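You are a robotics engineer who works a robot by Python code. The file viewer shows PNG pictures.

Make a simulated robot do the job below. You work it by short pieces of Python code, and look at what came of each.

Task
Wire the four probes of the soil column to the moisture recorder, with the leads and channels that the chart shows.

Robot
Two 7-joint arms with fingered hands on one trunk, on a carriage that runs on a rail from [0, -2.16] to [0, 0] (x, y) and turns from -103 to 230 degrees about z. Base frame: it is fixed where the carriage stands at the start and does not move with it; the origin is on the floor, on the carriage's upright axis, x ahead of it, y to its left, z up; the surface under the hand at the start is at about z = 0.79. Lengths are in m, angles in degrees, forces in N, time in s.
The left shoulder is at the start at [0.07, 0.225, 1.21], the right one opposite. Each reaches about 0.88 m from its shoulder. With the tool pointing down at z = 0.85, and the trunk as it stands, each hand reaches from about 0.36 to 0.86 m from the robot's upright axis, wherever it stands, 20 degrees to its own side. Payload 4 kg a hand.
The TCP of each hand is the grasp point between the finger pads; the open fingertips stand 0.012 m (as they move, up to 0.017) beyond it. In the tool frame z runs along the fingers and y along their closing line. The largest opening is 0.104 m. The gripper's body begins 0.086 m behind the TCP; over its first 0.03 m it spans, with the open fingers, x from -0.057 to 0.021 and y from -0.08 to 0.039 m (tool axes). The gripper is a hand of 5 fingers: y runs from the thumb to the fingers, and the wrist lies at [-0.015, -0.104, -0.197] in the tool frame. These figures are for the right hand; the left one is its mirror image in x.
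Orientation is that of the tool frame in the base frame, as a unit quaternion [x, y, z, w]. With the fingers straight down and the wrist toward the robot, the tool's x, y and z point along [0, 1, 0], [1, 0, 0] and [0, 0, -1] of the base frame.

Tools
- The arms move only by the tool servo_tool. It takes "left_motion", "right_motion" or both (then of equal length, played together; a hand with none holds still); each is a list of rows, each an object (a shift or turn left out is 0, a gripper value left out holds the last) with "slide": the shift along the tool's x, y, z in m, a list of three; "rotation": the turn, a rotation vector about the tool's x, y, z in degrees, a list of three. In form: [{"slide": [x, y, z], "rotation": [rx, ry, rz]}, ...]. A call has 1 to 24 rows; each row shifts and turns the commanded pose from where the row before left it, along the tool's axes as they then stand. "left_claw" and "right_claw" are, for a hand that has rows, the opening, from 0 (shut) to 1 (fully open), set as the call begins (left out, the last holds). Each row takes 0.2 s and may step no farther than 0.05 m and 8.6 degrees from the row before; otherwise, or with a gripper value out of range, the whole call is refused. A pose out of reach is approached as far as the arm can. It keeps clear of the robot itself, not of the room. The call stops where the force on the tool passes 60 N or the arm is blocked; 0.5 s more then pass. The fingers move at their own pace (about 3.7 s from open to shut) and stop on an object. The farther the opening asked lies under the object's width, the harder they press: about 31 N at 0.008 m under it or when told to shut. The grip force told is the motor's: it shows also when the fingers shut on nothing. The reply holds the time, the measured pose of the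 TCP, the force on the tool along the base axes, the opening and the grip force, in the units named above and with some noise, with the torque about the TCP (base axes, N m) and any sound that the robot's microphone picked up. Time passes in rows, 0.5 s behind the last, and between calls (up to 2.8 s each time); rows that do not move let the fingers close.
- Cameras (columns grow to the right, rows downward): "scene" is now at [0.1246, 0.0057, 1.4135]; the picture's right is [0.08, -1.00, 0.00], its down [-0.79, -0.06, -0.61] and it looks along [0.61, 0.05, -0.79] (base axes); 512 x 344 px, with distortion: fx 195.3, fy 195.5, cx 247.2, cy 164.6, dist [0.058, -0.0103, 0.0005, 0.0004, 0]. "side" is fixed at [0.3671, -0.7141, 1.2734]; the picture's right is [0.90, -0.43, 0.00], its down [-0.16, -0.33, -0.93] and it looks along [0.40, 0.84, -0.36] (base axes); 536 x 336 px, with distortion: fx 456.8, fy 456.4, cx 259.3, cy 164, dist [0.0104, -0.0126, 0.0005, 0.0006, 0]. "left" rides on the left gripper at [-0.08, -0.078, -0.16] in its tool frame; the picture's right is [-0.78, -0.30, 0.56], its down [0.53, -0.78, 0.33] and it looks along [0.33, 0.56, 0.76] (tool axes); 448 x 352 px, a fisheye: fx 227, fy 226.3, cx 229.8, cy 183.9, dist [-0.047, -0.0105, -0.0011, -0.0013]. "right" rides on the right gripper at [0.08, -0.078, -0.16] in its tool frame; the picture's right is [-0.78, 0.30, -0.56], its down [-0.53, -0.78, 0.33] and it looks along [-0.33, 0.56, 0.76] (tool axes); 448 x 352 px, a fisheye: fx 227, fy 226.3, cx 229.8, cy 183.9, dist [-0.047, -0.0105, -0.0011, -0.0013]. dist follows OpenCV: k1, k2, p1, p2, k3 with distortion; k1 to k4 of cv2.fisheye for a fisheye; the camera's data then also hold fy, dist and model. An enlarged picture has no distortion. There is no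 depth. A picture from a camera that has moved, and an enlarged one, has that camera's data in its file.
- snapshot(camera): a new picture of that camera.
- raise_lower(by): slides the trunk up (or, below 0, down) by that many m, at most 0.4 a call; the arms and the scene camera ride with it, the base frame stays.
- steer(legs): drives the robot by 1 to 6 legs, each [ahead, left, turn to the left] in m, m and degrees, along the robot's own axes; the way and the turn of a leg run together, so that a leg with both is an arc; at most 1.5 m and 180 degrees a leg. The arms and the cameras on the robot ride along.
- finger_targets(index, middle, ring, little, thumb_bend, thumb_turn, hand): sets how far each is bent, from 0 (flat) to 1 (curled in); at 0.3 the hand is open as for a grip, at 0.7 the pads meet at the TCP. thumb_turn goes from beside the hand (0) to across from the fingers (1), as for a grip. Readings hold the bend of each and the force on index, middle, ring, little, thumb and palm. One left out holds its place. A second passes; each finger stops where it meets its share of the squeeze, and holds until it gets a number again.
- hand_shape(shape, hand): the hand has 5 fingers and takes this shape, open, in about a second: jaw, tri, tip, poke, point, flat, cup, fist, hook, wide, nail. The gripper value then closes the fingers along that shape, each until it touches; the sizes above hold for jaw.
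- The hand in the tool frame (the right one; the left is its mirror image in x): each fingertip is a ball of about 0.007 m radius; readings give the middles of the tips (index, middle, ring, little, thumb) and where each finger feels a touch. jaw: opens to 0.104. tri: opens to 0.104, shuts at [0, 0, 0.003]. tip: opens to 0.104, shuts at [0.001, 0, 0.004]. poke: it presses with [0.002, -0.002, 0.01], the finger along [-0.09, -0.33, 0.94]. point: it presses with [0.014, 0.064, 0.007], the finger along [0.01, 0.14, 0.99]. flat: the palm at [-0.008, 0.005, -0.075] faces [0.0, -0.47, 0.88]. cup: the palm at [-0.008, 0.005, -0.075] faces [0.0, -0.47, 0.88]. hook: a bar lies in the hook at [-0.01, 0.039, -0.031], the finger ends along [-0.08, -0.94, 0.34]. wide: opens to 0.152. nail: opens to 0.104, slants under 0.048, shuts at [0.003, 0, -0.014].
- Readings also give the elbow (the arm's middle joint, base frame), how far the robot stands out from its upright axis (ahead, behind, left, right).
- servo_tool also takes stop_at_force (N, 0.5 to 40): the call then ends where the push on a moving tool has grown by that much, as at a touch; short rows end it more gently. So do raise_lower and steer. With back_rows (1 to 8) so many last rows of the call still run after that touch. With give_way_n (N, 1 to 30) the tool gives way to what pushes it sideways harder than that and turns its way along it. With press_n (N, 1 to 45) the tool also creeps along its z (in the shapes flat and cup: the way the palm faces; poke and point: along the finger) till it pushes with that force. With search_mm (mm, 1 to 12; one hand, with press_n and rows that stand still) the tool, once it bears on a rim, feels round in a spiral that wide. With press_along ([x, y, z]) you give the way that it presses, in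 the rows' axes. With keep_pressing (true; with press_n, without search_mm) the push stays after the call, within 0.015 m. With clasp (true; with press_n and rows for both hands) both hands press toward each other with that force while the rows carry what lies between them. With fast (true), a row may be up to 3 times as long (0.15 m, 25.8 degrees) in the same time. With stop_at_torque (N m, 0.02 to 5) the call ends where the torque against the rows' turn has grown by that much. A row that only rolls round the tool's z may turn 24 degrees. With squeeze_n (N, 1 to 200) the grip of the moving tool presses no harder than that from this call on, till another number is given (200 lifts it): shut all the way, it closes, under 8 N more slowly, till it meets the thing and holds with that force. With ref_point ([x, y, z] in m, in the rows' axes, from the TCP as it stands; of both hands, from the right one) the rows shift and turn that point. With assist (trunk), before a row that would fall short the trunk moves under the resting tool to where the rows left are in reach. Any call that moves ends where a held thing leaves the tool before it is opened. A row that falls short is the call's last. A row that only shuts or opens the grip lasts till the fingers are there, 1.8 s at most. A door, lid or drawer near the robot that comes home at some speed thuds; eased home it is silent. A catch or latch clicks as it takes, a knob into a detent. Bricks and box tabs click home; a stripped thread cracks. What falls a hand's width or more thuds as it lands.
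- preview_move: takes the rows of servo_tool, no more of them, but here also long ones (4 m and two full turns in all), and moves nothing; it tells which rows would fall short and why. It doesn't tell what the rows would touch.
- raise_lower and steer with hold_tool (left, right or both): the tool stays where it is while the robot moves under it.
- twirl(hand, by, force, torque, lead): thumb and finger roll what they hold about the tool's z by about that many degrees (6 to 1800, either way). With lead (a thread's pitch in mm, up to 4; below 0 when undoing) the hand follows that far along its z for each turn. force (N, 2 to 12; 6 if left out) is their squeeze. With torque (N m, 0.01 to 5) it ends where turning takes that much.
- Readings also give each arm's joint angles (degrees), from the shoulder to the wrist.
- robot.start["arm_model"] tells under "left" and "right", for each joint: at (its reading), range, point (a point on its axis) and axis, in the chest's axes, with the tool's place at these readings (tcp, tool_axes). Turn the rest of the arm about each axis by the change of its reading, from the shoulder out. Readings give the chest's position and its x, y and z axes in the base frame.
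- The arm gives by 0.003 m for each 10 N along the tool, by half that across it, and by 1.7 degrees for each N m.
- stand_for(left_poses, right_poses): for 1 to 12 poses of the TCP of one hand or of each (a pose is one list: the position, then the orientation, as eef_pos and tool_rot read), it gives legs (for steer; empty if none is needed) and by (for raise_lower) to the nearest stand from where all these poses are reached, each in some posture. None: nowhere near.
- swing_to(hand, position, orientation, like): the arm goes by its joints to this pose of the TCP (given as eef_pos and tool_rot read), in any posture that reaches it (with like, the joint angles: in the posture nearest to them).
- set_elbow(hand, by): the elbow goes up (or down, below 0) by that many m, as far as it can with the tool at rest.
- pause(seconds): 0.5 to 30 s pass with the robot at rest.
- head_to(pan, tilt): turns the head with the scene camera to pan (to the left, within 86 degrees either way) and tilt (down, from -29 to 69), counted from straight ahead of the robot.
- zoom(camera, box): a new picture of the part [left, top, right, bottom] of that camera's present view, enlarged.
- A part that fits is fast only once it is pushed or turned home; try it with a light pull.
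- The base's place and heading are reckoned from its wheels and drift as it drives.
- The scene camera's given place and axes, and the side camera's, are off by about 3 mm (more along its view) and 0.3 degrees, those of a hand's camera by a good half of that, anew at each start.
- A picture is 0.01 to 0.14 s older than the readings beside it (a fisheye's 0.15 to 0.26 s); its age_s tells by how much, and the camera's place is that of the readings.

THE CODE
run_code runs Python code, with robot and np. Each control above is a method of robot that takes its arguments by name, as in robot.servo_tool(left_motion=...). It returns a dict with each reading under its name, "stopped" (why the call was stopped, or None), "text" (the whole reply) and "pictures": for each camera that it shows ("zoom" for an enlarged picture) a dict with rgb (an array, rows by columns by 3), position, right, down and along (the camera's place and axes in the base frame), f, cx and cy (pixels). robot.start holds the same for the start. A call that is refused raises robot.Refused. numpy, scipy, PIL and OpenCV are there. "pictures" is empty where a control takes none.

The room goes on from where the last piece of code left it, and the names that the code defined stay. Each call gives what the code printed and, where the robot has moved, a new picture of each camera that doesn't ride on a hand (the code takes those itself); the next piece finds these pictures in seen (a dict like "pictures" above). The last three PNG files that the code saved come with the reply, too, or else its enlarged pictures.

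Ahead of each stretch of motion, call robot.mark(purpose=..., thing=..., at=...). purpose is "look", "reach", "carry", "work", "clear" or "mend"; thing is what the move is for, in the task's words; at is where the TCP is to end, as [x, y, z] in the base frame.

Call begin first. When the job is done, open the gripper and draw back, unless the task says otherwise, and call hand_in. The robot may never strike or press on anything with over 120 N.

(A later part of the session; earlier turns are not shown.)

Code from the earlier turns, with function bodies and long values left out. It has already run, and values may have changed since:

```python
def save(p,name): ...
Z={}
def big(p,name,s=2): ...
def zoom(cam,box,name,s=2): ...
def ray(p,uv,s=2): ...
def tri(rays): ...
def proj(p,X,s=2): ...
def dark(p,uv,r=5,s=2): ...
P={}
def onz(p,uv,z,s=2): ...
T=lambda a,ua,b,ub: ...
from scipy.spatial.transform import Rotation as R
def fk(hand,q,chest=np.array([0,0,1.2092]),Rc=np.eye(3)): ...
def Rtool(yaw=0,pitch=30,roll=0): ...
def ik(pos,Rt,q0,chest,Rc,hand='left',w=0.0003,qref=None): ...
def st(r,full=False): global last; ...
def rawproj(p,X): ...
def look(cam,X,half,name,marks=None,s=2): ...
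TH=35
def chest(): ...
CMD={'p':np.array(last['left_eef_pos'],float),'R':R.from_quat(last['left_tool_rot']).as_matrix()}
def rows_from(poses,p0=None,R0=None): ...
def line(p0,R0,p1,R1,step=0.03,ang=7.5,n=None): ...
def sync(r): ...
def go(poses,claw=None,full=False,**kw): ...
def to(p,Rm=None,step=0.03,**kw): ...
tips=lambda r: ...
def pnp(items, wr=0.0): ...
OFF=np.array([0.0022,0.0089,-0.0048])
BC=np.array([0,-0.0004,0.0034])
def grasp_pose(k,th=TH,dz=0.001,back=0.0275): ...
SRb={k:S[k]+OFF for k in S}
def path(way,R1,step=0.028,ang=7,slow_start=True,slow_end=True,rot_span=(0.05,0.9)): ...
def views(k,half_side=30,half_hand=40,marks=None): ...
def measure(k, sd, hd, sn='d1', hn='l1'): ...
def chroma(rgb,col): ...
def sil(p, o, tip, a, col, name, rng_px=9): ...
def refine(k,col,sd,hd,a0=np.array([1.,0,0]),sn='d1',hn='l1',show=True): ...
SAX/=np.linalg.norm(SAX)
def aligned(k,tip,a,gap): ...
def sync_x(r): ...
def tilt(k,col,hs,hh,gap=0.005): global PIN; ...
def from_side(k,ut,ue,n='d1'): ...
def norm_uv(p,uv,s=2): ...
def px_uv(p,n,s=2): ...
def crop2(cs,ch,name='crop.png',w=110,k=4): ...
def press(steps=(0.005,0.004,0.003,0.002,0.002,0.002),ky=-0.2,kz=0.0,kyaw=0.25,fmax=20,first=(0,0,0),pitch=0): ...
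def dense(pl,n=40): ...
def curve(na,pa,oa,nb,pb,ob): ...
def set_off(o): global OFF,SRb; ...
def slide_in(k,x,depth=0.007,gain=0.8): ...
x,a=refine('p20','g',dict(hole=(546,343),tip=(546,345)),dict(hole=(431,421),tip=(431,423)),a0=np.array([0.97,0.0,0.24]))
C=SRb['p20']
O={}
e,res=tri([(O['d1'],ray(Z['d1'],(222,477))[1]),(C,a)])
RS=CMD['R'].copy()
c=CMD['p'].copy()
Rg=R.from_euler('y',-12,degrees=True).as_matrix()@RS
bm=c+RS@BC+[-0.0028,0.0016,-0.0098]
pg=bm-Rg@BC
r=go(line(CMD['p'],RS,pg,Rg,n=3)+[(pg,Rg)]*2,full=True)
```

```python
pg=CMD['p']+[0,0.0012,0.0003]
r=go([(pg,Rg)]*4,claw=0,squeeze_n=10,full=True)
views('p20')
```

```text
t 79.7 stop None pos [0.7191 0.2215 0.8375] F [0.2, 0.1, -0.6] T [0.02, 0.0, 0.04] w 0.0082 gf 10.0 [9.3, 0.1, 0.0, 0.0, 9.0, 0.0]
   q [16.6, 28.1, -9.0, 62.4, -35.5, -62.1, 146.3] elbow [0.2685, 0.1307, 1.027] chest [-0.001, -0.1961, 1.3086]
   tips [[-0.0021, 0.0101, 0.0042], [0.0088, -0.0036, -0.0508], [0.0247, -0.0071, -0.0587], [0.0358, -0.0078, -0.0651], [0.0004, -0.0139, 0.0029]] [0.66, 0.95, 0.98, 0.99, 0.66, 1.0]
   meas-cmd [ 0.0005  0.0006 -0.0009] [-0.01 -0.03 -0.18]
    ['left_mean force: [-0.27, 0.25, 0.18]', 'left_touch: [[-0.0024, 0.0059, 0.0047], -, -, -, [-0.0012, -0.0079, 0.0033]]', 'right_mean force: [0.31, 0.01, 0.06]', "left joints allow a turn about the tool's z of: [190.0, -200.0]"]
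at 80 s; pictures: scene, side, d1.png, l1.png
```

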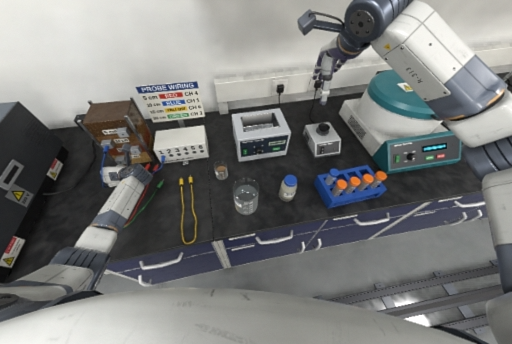

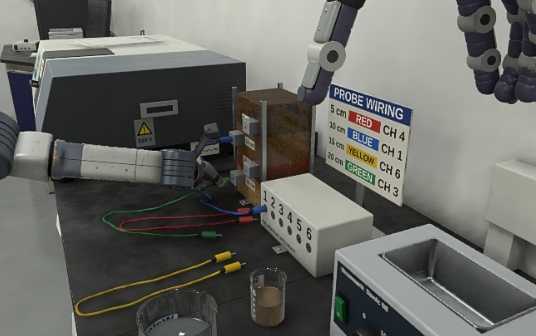

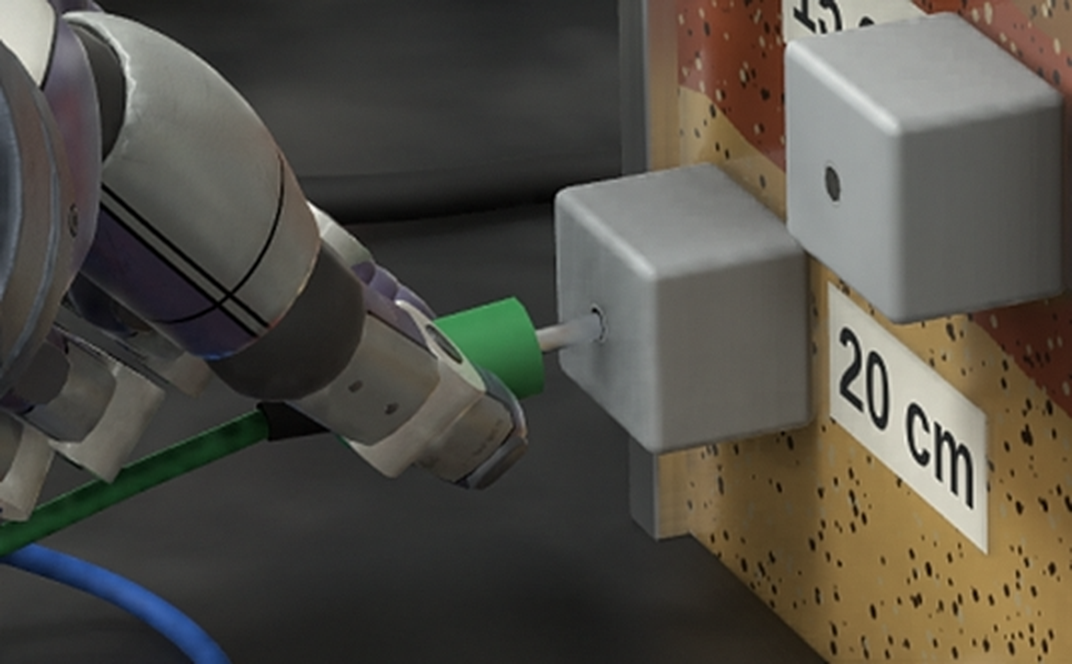

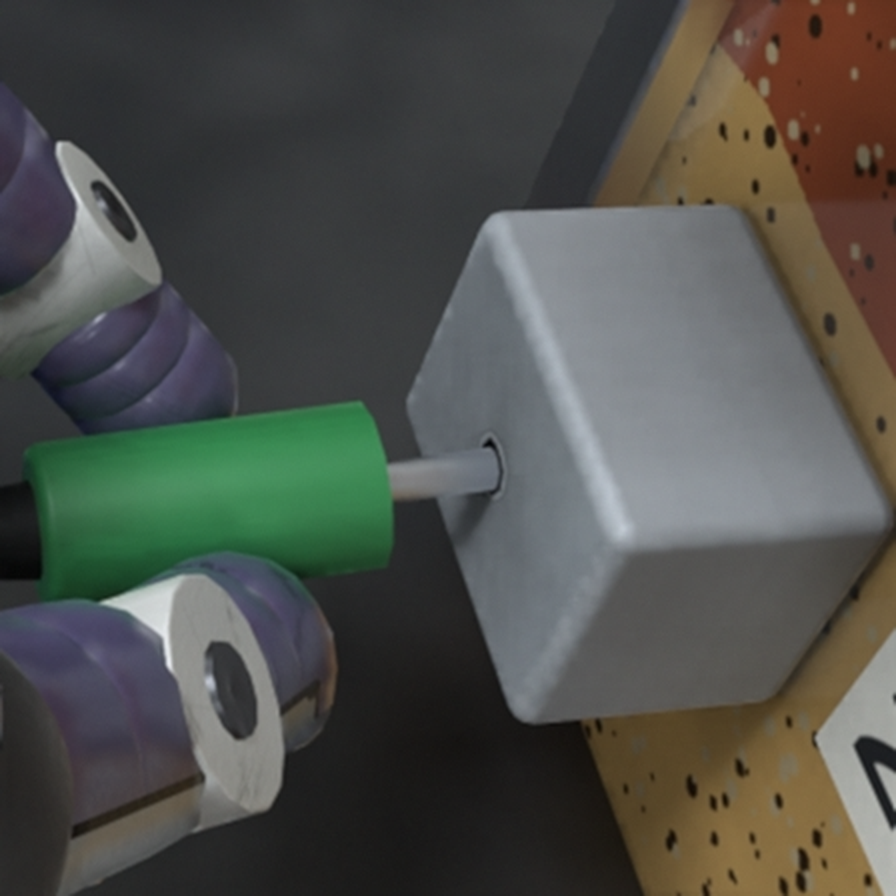

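```python
PIN=0.010
x,a=refine('p20','g',dict(hole=(598,324),tip=(598,325)),dict(hole=(493,467),tip=(493,470)),a0=np.array([0.99,0.0,0.13]),show=False)
PIN=0.0124
p1,R1=aligned('p20',x,a,0.0); p1=p1+(x-SRb['p20'])
print(p1-CMD['p'])
robot.mark(purpose='work',thing='green lead plug into the 20 cm probe',at=[float(v) for v in p1+SAX*0.01])
r=go(line(CMD['p'],CMD['R'],p1+SAX*0.001,R1,n=3)+[(p1+SAX*0.003,R1),(p1+SAX*0.005,R1),(p1+SAX*0.005,R1)],claw=0,squeeze_n=200,full=True)
views('p20')
```

```text
tip-hole mm [-0.05 -0.13 -0.07] res [ 0.01 -0.    0.  ] yaw 0.51 pitch up 5.22 rad 0.00675 n [16, 41] med 0.026
tip in tool [-0.0207 -0.0039  0.0174]
[-0.0002  0.0001  0.0025]
t 81.1 stop None pos [0.7231 0.2211 0.8414] F [-3.2, 0.9, 0.3] T [-0.01, -0.01, 0.02] w 0.0048 gf 31.2 [29.5, 0.1, 0.0, 0.0, 29.4, 0.0]
   q [19.0, 28.3, -8.7, 61.8, -31.3, -64.3, 138.6] elbow [0.2795, 0.1254, 1.0316] chest [-0.0014, -0.1962, 1.3086]
   tips [[-0.0009, 0.0102, 0.004], [0.0089, -0.0037, -0.058], [0.025, -0.0048, -0.0655], [0.0371, -0.0057, -0.0701], [0.0011, -0.0119, 0.0018]] [0.67, 1.0, 1.0, 1.0, 0.66, 1.0]
   meas-cmd [-0.0003  0.0001  0.0005] [-0.08  0.01 -0.11]
    ['left_touch: [[-0.0009, 0.0065, 0.004], -, -, -, [0.001, -0.007, 0.0022]]', "left joints allow a turn about the tool's z of: [140.0, -190.0]"]
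at 81 s; pictures: scene, side, d1.png, l1.png
```

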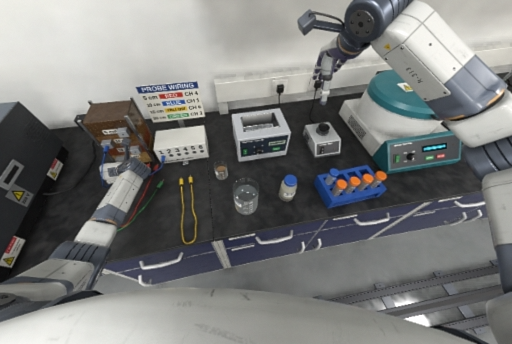

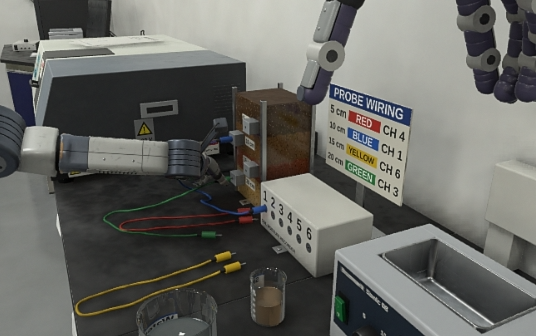

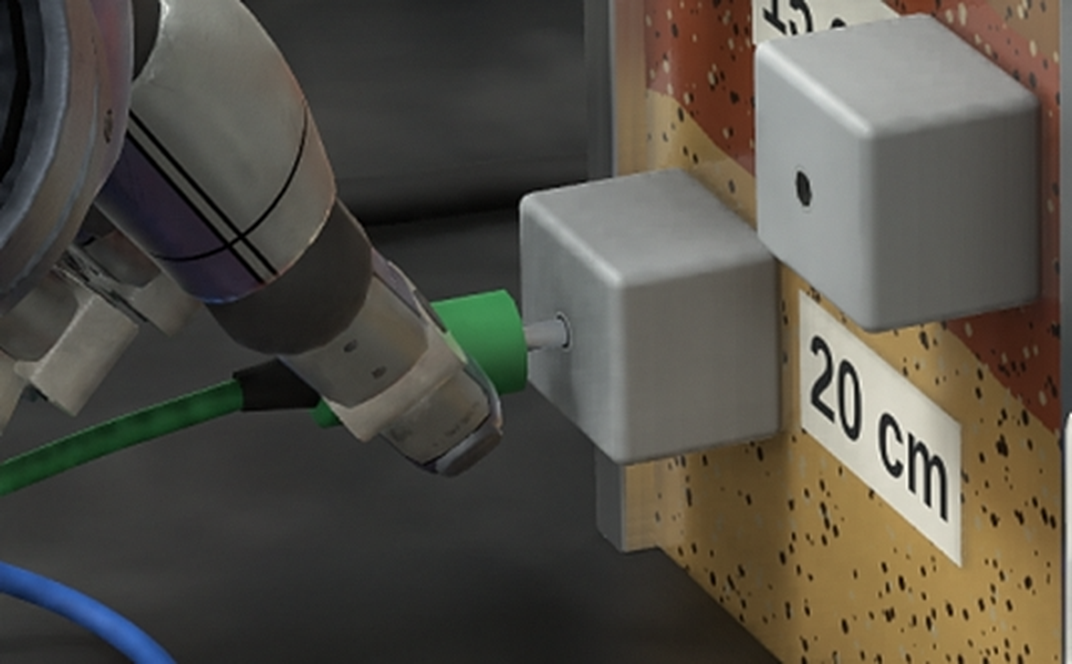

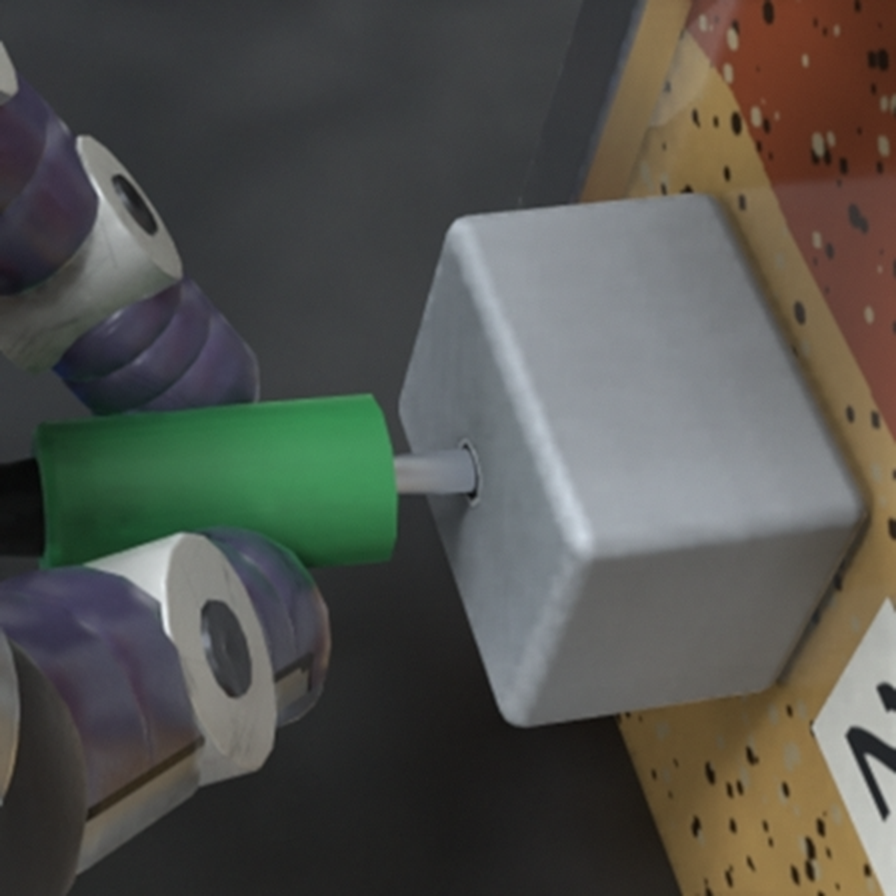

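```python
x,a=tilt('p20','g',(564,330),(470,472),gap=0.0065)
def first_of(a,L=0.021): return (0,(a[1]-SAX[1])*L,a[2]*L)
cA,RA=CMD['p'].copy(),CMD['R'].copy()
ok,mv=press(steps=(0.005,0.004,0.003,0.002,0.002),ky=-0.24,first=first_of(a),pitch=np.degrees(a[2]))
if ok: r=go([(CMD['p']+[0.0015,0,0],CMD['R'])]*3)
views('p20')
```

```text
tip-hole mm [ 0.09  0.24 -0.11] res [0. 0. 0.] yaw -4.36 pitch up 1.81 rad 0.00676 n [14, 38] med 0.029
tip in tool [-0.0171 -0.003   0.0142]
t 81.8 stop None pos [0.7264 0.2198 0.8427] F [-7.4, 1.9, -0.1] T [-0.05, -0.04, 0.04] w 0.0051 gf 30.8 [29.7, 0.0, 0.0, 0.1, 28.3, 0.0]
   q [21.2, 27.5, -9.1, 59.5, -31.4, -66.0, 137.3] elbow [0.2894, 0.1174, 1.0344] chest [-0.0025, -0.1955, 1.3088]
   meas-cmd [-0.002   0.0016  0.0011] [ 0.21 -0.05 -0.1 ]
    ['left_touch: [[-0.0001, 0.0074, 0.004], -, -, -, [0.0014, -0.0069, 0.0031]]', "left joints allow a turn about the tool's z of: [140.0, -180.0]"]
   sep 0.0213 [-0.0009  0.0102  0.004 ] [ 0.0031 -0.0111  0.0017]
t 82.4 stop None pos [0.7278 0.219  0.8417] F [-12.5, 0.4, 0.3] T [0.0, 0.02, 0.04] w 0.0058 gf 30.8 [29.2, 0.0, 0.0, 0.1, 28.8, 0.0]
   q [22.8, 26.7, -9.2, 57.6, -32.3, -66.9, 138.0] elbow [0.2972, 0.1117, 1.0369] chest [-0.0028, -0.1954, 1.3095]
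   meas-cmd [-0.0046  0.0012  0.0002] [ 0.34 -0.08  0.28]
    ['left_touch: [[-0.0001, 0.0078, 0.0042], -, -, -, [0.0018, -0.0064, 0.0016]]', "left joints allow a turn about the tool's z of: [140.0, -170.0]"]
   sep 0.021 [-0.0009  0.011   0.0044] [ 0.0022 -0.01    0.0023]
t 82.9 stop None pos [0.7315 0.2184 0.8424] F [-10.6, 0.7, -1.0] T [-0.04, 0.02, 0.06] w 0.0058 gf 31.5 [29.1, 0.0, 0.1, 0.0, 28.3, 0.1]
   q [23.8, 26.4, -9.3, 56.3, -32.4, -67.0, 137.8] elbow [0.301, 0.1104, 1.036] chest [-0.0024, -0.1952, 1.3095]
   meas-cmd [-0.0039  0.0007  0.0008] [0.38 0.28 0.01]
    ['left_touch: [[0.0003, 0.0091, 0.0031], -, -, -, [0.0023, -0.0059, 0.0022]]', "left joints allow a turn about the tool's z of: [140.0, -170.0]", 'heard: snap']
   sep 0.021 [-0.0009  0.011   0.0044] [ 0.0011 -0.01    0.0022]
snapped True moved [ 0.012  -0.0034  0.0007]
t 83.7 stop None pos [0.7318 0.2185 0.8422] F [-13.5, 0.9, 0.4] T [0.03, 0.01, 0.05] w 0.0054 gf 31.1 [29.2, 0.1, 0.1, 0.0, 28.6, 0.0]
   q [24.1, 26.4, -9.4, 55.9, -32.5, -66.9, 137.9] elbow [0.3039, 0.1114, 1.0403] chest [-0.0029, -0.1953, 1.3095]
   meas-cmd [-0.0051  0.0008  0.0006] [0.32 0.52 0.13]
    ['left_mean force: [-13.35, 0.04, 0.22]', 'left_touch: [[0.0, 0.0088, 0.0029], -, -, -, [0.001, -0.0065, 0.0013]]', 'right_mean force: [-0.25, -0.11, -0.39]', "left joints allow a turn about the tool's z of: [140.0, -160.0]"]
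at 84 s; pictures: scene, side, fit.png, d1.png, l1.png
```

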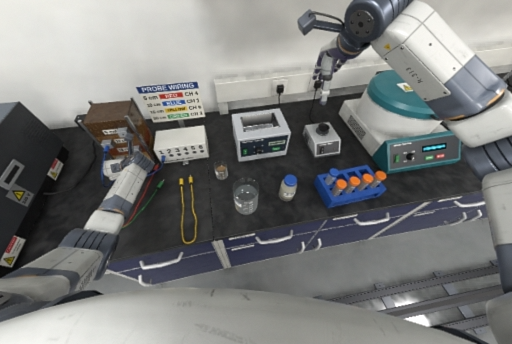

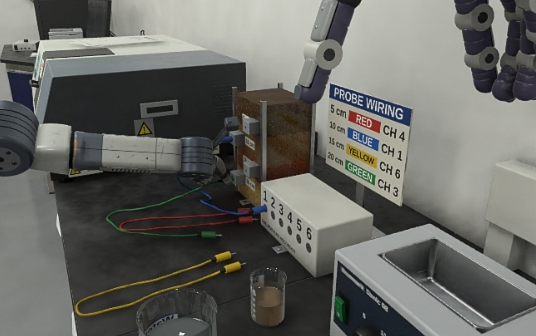

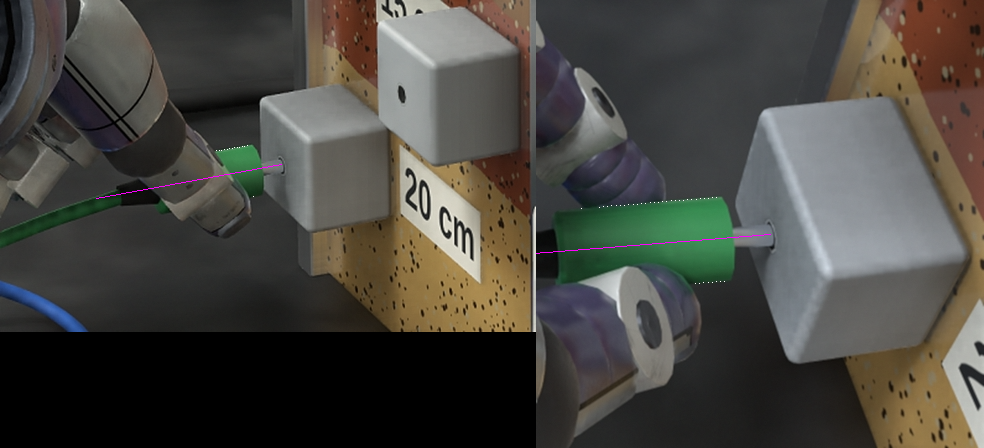

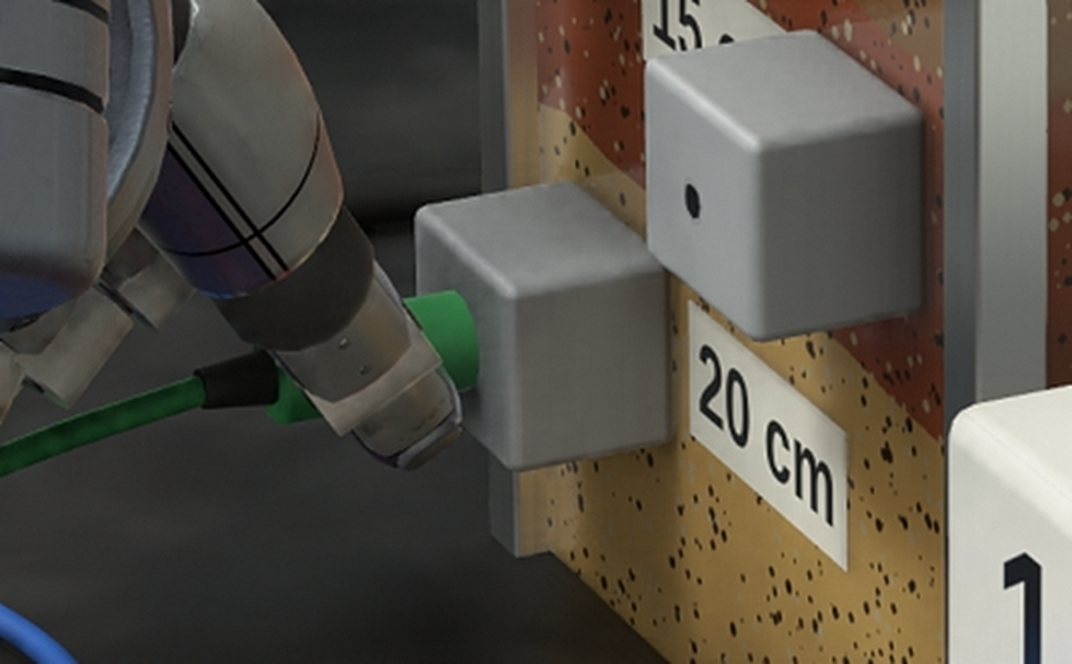

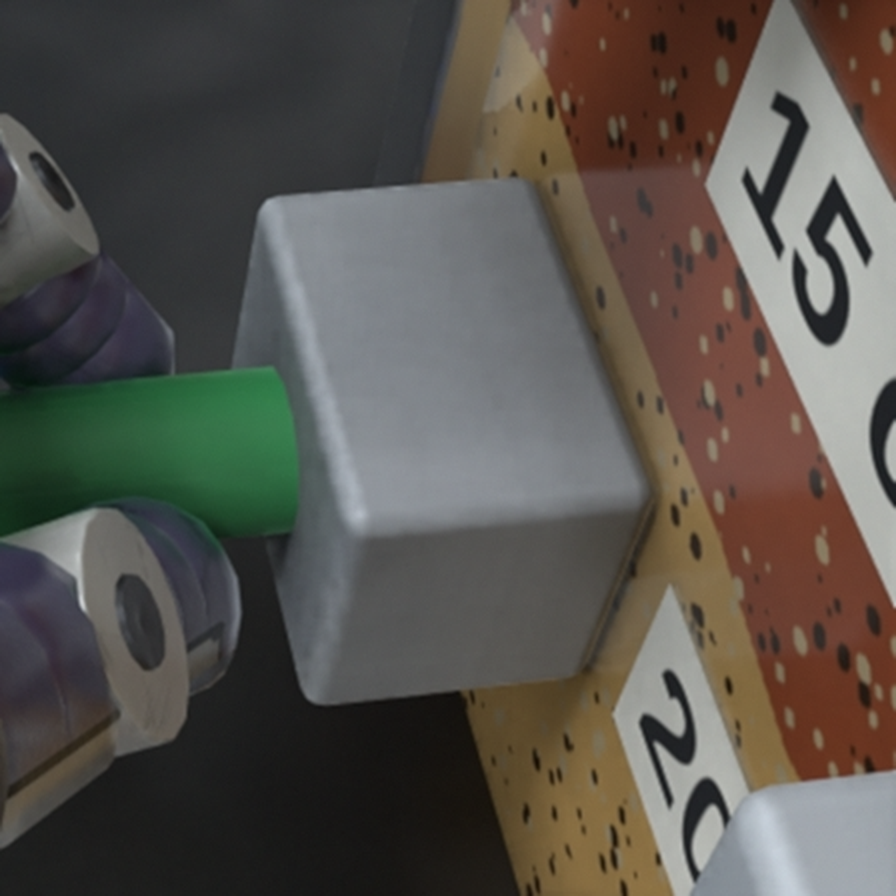

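```python
def tug(dy=0.0025,dx=-0.0105):
    Rn=R.from_euler('z',-2.5,degrees=True).as_matrix()@CMD['R']; c=CMD['p'].copy(); pp=c+[dx,dy,-0.0003]
    return go(line(c,CMD['R'],pp,Rn,n=2)+[(pp,Rn)]*2)
r=tug(0.003)
look('left',SRb['p20'],30,'l1')
look('side',[0.64,0.06,0.81],60,'d1')
look('scene',[0.64,0.06,0.81],40,'s1');
```

```text
t 84.6 stop None pos [0.7287 0.2192 0.8407] F [2.6, -1.4, -1.5] T [0.03, 0.01, -0.06] w 0.0055 gf 30.9 [27.3, 0.0, 0.0, 0.0, 29.4, 0.0]
   q [20.8, 27.8, -8.8, 60.1, -31.1, -64.9, 136.5] elbow [0.2887, 0.1189, 1.0325] chest [0.0006, -0.1952, 1.3093]
   meas-cmd [ 0.0023 -0.0015 -0.0006] [ 0.19 -0.08 -0.54]
    ['left_mean force: [2.39, -1.61, -2.09]', 'left_touch: [[-0.0008, 0.007, 0.0043], -, -, -, [-0.0024, -0.0068, 0.003]]', 'right_mean force: [0.57, -0.35, 0.21]', "left joints allow a turn about the tool's z of: [130.0, -180.0]"]
at 85 s; pictures: scene, side, l1.png, d1.png, s1.png
```

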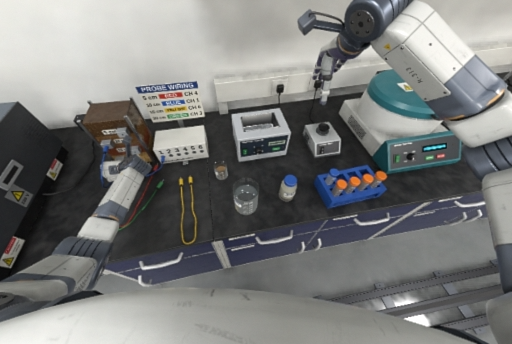

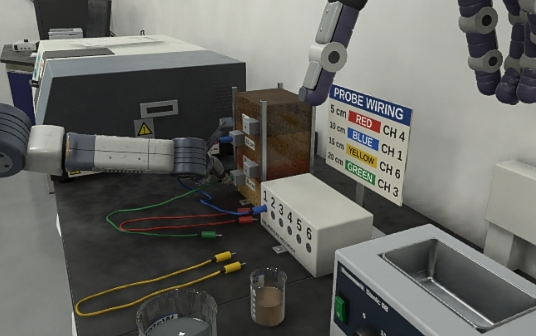

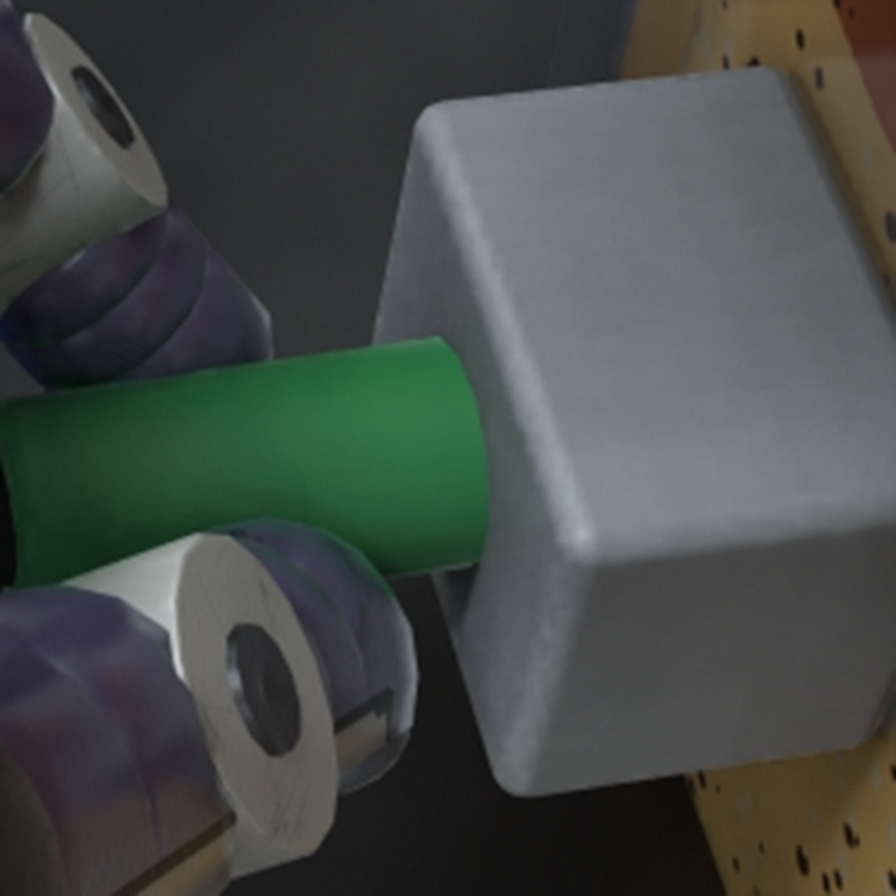

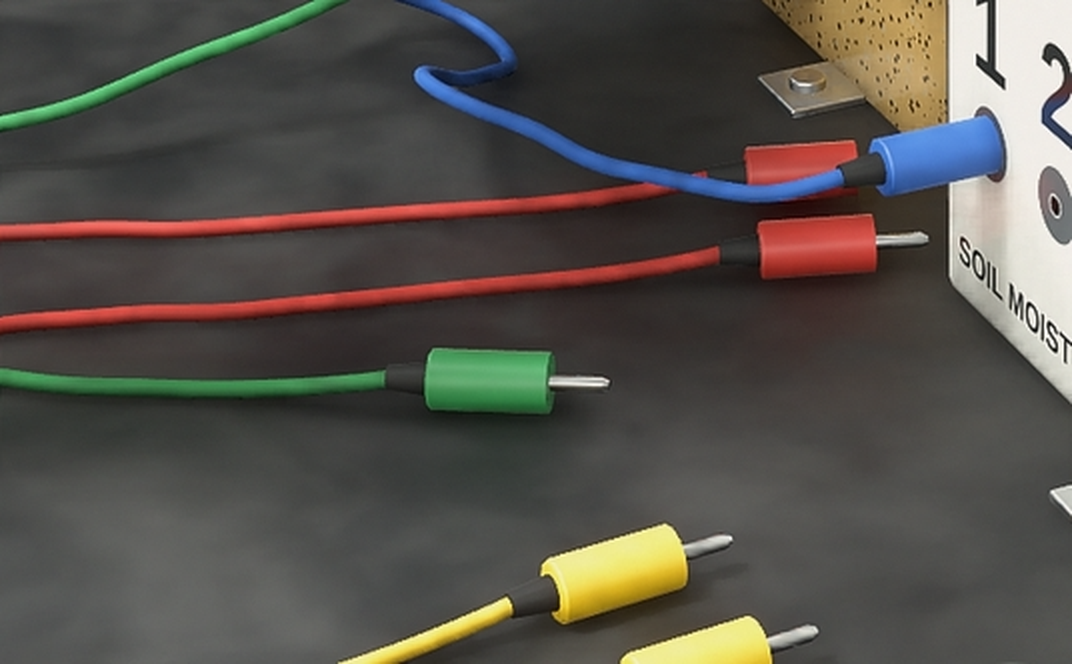

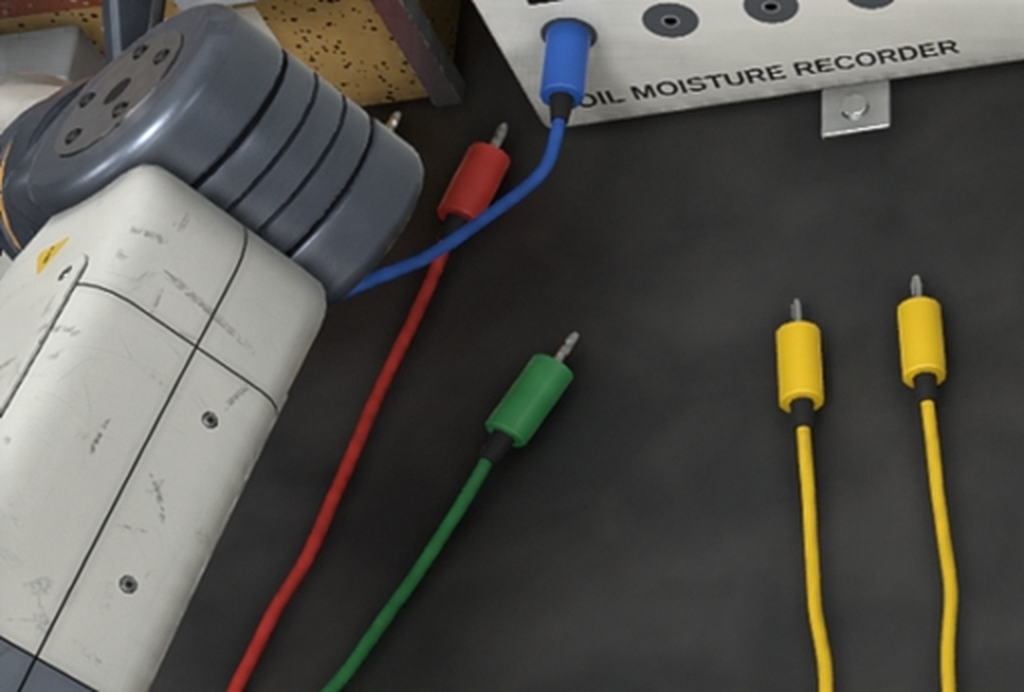

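```python
from_side('g2',(610,382),(386,378))
c=CMD['p'].copy(); Rn=CMD['R']
robot.mark(purpose='clear',thing='green lead plug in the 20 cm probe',at=[float(v) for v in c+[-0.02,0,0.03]])
r=go([(c+[0.002,-0.001,0],Rn)]*3,claw=0.21)
set_off([0.001,0.006,-0.0045])
gp,gR=grasp_pose('g2',back=0.0285); yw=np.degrees(np.arctan2(*(P['g2'][0]-P['g2'][1])[1::-1])); gR=Rtool(yw,TH,-0.7)
robot.mark(purpose='reach',thing='other plug of the green lead',at=[float(v) for v in gp])
ps=path([c+[-0.018,-0.005,0.026],[0.675,0.16,0.89],[0.628,0.09,0.885],gp+[-0.003,0,0.025]],gR,rot_span=(0.15,0.9))
print([round((p+Rm@[-0.08,-0.078,-0.16])[0],3) for p,Rm in ps])
r=go(ps+ps[-1:],full=True)
m=[P['g2'][0]+OFF,P['g2'][1]+OFF]
look('left',gp,55,'l1',m); look('side',gp+[0.02,0.05,0.05],85,'d1',[v-OFF for v in m]);
```

```text
g2 (array([0.6506, 0.0451, 0.8033]), array([0.6051, 0.069 , 0.8033])) 0.0514 -27.8
t 85.7 stop None pos [0.7283 0.2197 0.8409] F [0.3, -0.5, 0.3] T [-0.01, -0.02, 0.01] w 0.0243 gf 0.2 [0.0, 0.0, 0.0, 0.1, 0.0, 0.1]
   q [21.0, 27.6, -8.8, 59.7, -31.4, -64.9, 136.8] elbow [0.2925, 0.1191, 1.0339] chest [-0.0002, -0.1954, 1.3095]
   meas-cmd [-0.0001  0.     -0.0004] [ 0.22 -0.2  -0.3 ]
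    ['left_mean force: [0.08, -0.28, -0.32]', 'right_mean force: [-0.03, 0.14, 0.01]', "left joints allow a turn about the tool's z of: [130.0, -180.0]"]
[np.float64(0.69), np.float64(0.683), np.float64(0.667), np.float64(0.649), np.float64(0.632), np.float64(0.613), np.float64(0.591), np.float64(0.575), np.float64(0.568), np.float64(0.564), np.float64(0.563), np.float64(0.563)]
t 88.6 stop None pos [0.6206 0.0657 0.8268] F [0.4, -0.6, 0.2] T [0.01, 0.02, 0.0] w 0.0224 gf 0.1 [0.1, 0.0, 0.1, 0.1, 0.1, 0.1]
   q [-3.0, 33.2, -12.2, 96.2, -12.2, -60.3, 117.0] elbow [0.1798, 0.1792, 1.0222] chest [0.0, -0.1954, 1.3097]
   tips [[0.0, 0.0185, 0.0038], [0.0077, -0.0046, -0.0478], [0.025, -0.0063, -0.0561], [0.0372, -0.0074, -0.0624], [-0.0005, -0.0191, 0.003]] [0.61, 0.93, 0.95, 0.96, 0.62, 1.0]
   meas-cmd [-0.0012  0.0001 -0.0005] [ 0.02  0.04 -0.12]
    ["left joints allow a turn about the tool's z of: [340.0, -210.0]"]
at 89 s; pictures: scene, side, l1.png, d1.png
```

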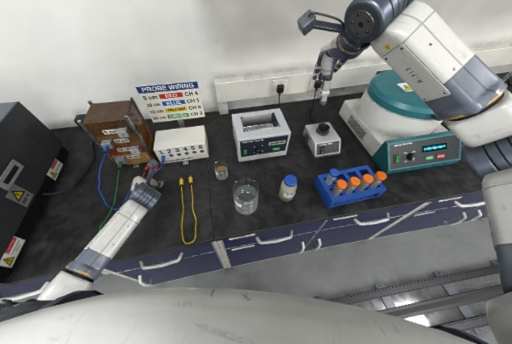

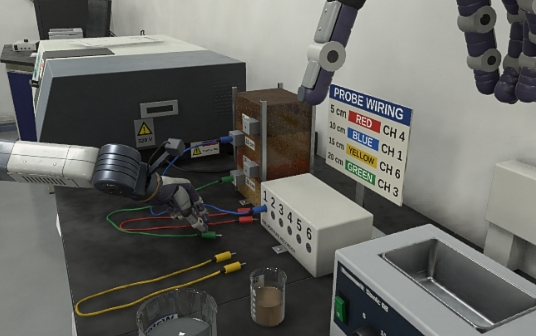

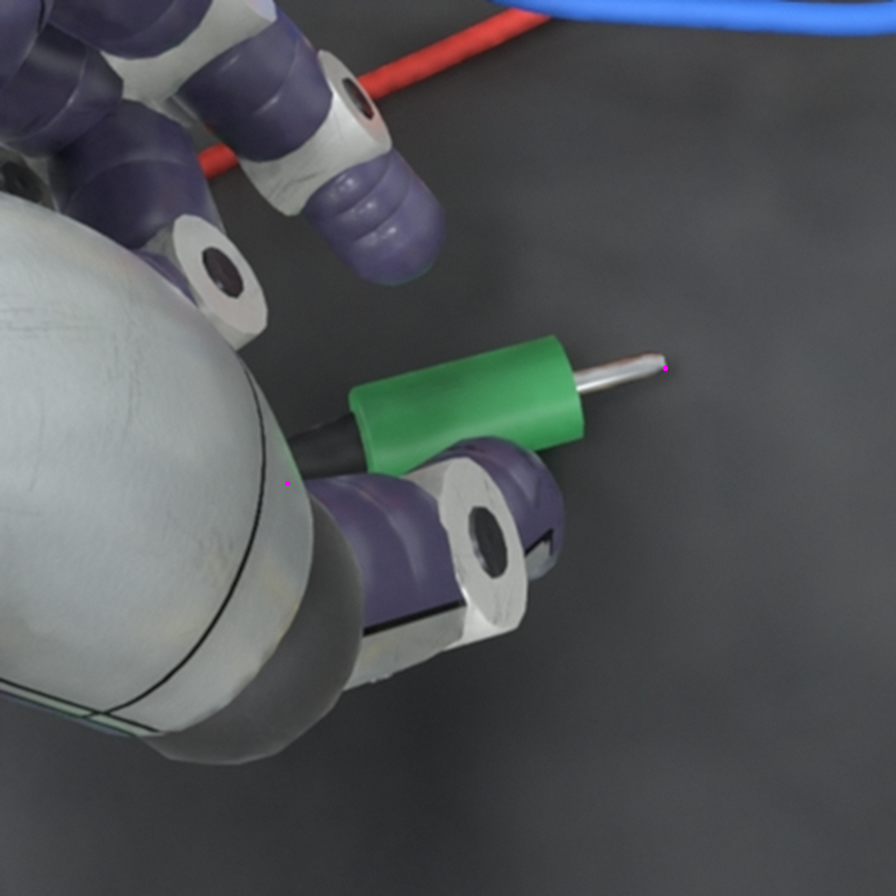

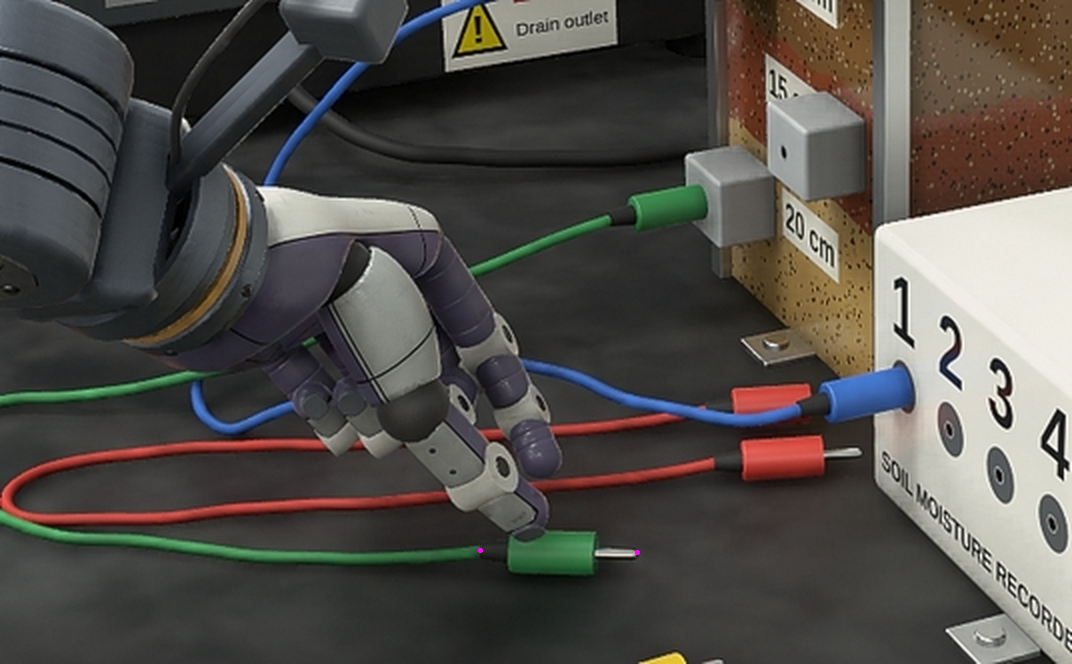

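```python
def pick(gp,gR,zc=0.7987,sq=12):
    g=np.array([gp[0],gp[1],zc])
    r=go([(g+[0,0,0.014],gR),(g+[0,0,0.006],gR),(g+[0,0,0.002],gR),(g,gR),(g,gR)])
    t=np.array(r['left_fingertips'])
    if r['left_eef_pos'][2]>0.8045: print('too high, not closing'); return r
    return go([(g,gR)]*3,claw=0,squeeze_n=sq,full=True)
r=pick(gp+[0.0008,0.0004,0],gR)
look('side',gp-OFF,30,'d1')
look('left',gp,40,'l1');
```

```text
t 90.1 stop None pos [0.6259 0.066  0.8023] F [-0.9, 0.0, 4.8] T [0.0, -0.01, 0.02] w 0.0236 gf 10.1 [2.6, 0.1, 0.1, 0.0, 2.5, 0.1]
   q [-1.7, 31.9, -13.7, 90.7, -14.5, -56.4, 119.2] elbow [0.1833, 0.1671, 1.0178] chest [-0.0018, -0.1951, 1.31]
   meas-cmd [ 0.0003 -0.      0.0036] [ 0.1  -0.09 -0.08]
    ['left_touch: [[0.0053, 0.0176, 0.011], -, -, -, [0.0051, -0.0202, 0.0109]]', "left joints allow a turn about the tool's z of: [340.0, -200.0]"]
t 91.2 stop None pos [0.6264 0.0647 0.8007] F [-0.5, -0.2, 3.1] T [-0.01, 0.01, 0.01] w 0.0163 gf 12.1 [8.5, 0.1, 0.0, 0.1, 9.4, 0.0]
   q [-1.6, 31.8, -13.8, 90.6, -14.5, -56.4, 119.2] elbow [0.1833, 0.1671, 1.0178] chest [-0.0015, -0.1951, 1.31]
   tips [[-0.0014, 0.0116, 0.002], [0.0076, -0.0037, -0.0571], [0.0255, -0.0067, -0.0643], [0.0355, -0.0069, -0.0689], [-0.0025, -0.0119, 0.002]] [0.69, 1.0, 1.0, 1.0, 0.65, 1.0]
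   meas-cmd [ 0.0008 -0.0013  0.002 ] [ 0.08 -0.2  -0.07]
    ['left_mean force: [-0.74, -0.81, 3.28]', 'left_touch: [[0.0002, 0.006, 0.0029], -, -, -, [-0.0012, -0.007, 0.0046]]', 'right_mean force: [0.01, 0.02, -0.05]', "left joints allow a turn about the tool's z of: [340.0, -200.0]"]
at 91 s; pictures: scene, side, d1.png, l1.png
```

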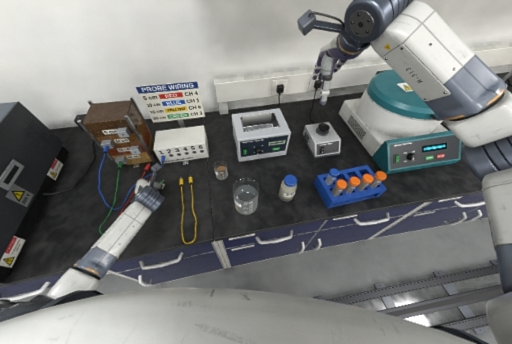

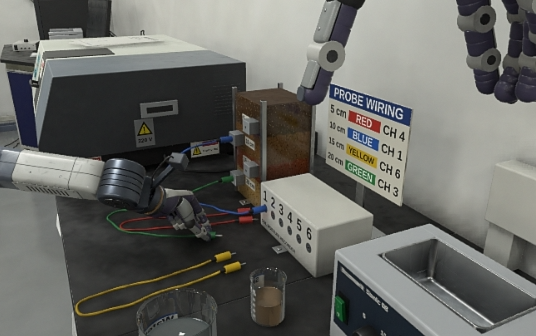

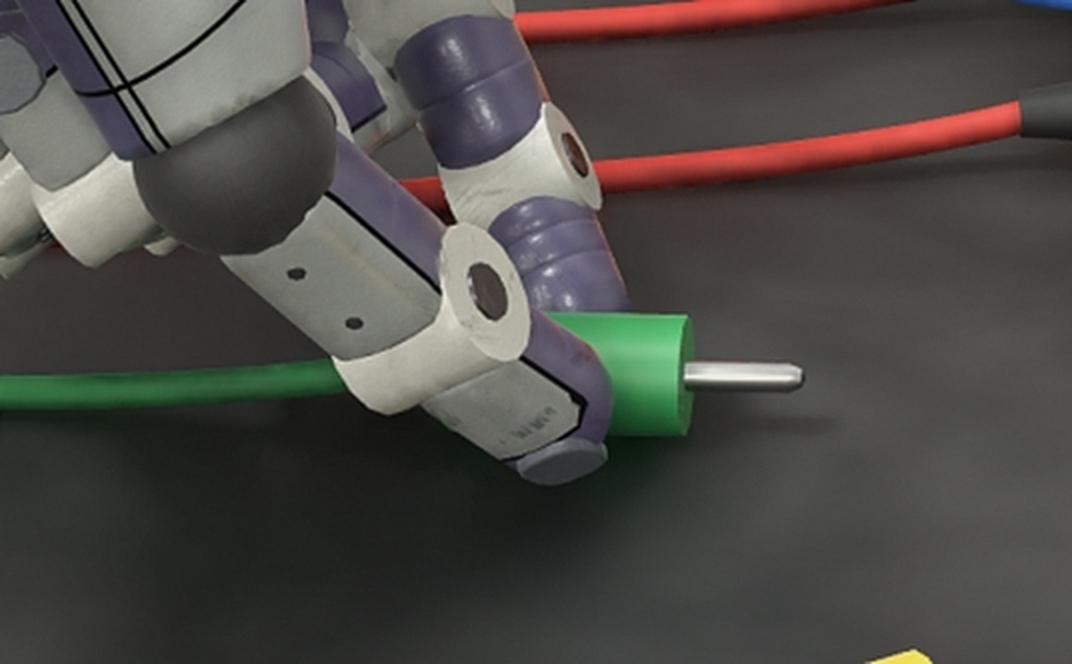

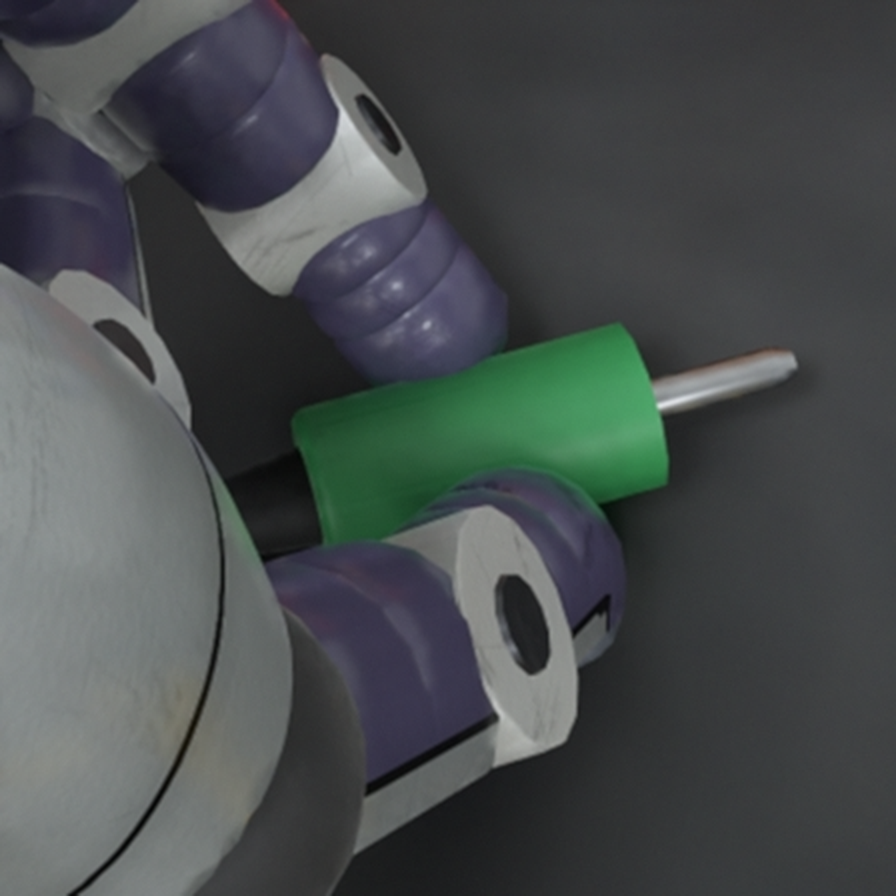

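```python
set_off([0.0004,0.0062,-0.006])
TIP0=np.array([-0.0222,0.0,0.0215])
Ri=Rtool(2.5,TH,0); pre=SRb['c3']-[0.006,0,0]-Ri@TIP0
robot.mark(purpose='carry',thing='green lead plug to channel 3',at=[float(x) for x in pre])
p0=CMD['p'].copy()
ps=path([p0+[-0.002,0,0.03],[0.612,0.055,0.90],[0.635,0.025,0.935],[0.685,-0.012,0.905],pre+[-0.004,0,0.015],pre],Ri,rot_span=(0.15,0.85),step=0.03)
r=go(ps+ps[-1:]*2,full=True)
look('side',[0.62,0.10,0.83],85,'d2',[P[k][i] for k in ('r1','r2','y1','y2') for i in (0,1)])
views('c3')
```

```text
t 94.3 stop None pos [ 0.707  -0.0246  0.845 ] F [0.0, -0.9, 0.1] T [0.01, -0.03, -0.01] w 0.0121 gf 5.6 [3.7, 0.0, 0.1, 0.1, 3.6, 0.1]
   q [26.5, 11.3, -20.2, 67.5, -30.4, -85.2, 135.5] elbow [0.3028, 0.0177, 1.0141] chest [-0.0004, -0.1962, 1.3092]
   tips [[-0.0011, 0.0107, 0.0032], [0.0082, -0.0016, -0.0597], [0.0253, -0.0038, -0.0648], [0.0365, -0.0052, -0.0694], [-0.0007, -0.0119, 0.0028]] [0.67, 1.0, 1.0, 1.0, 0.66, 1.0]
   meas-cmd [-0.0005 -0.0016  0.0008] [ 0.18  0.09 -0.4 ]
    ['left_mean force: [0.37, -0.09, 0.03]', 'left_touch: [[0.0001, 0.0063, 0.0035], -, -, -, [0.0001, -0.0073, 0.004]]', 'right_mean force: [0.16, -0.56, 0.0]', "left joints allow a turn about the tool's z of: [360.0, -180.0]"]
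at 94 s; pictures: scene, side, d2.png, d1.png, l1.png
```

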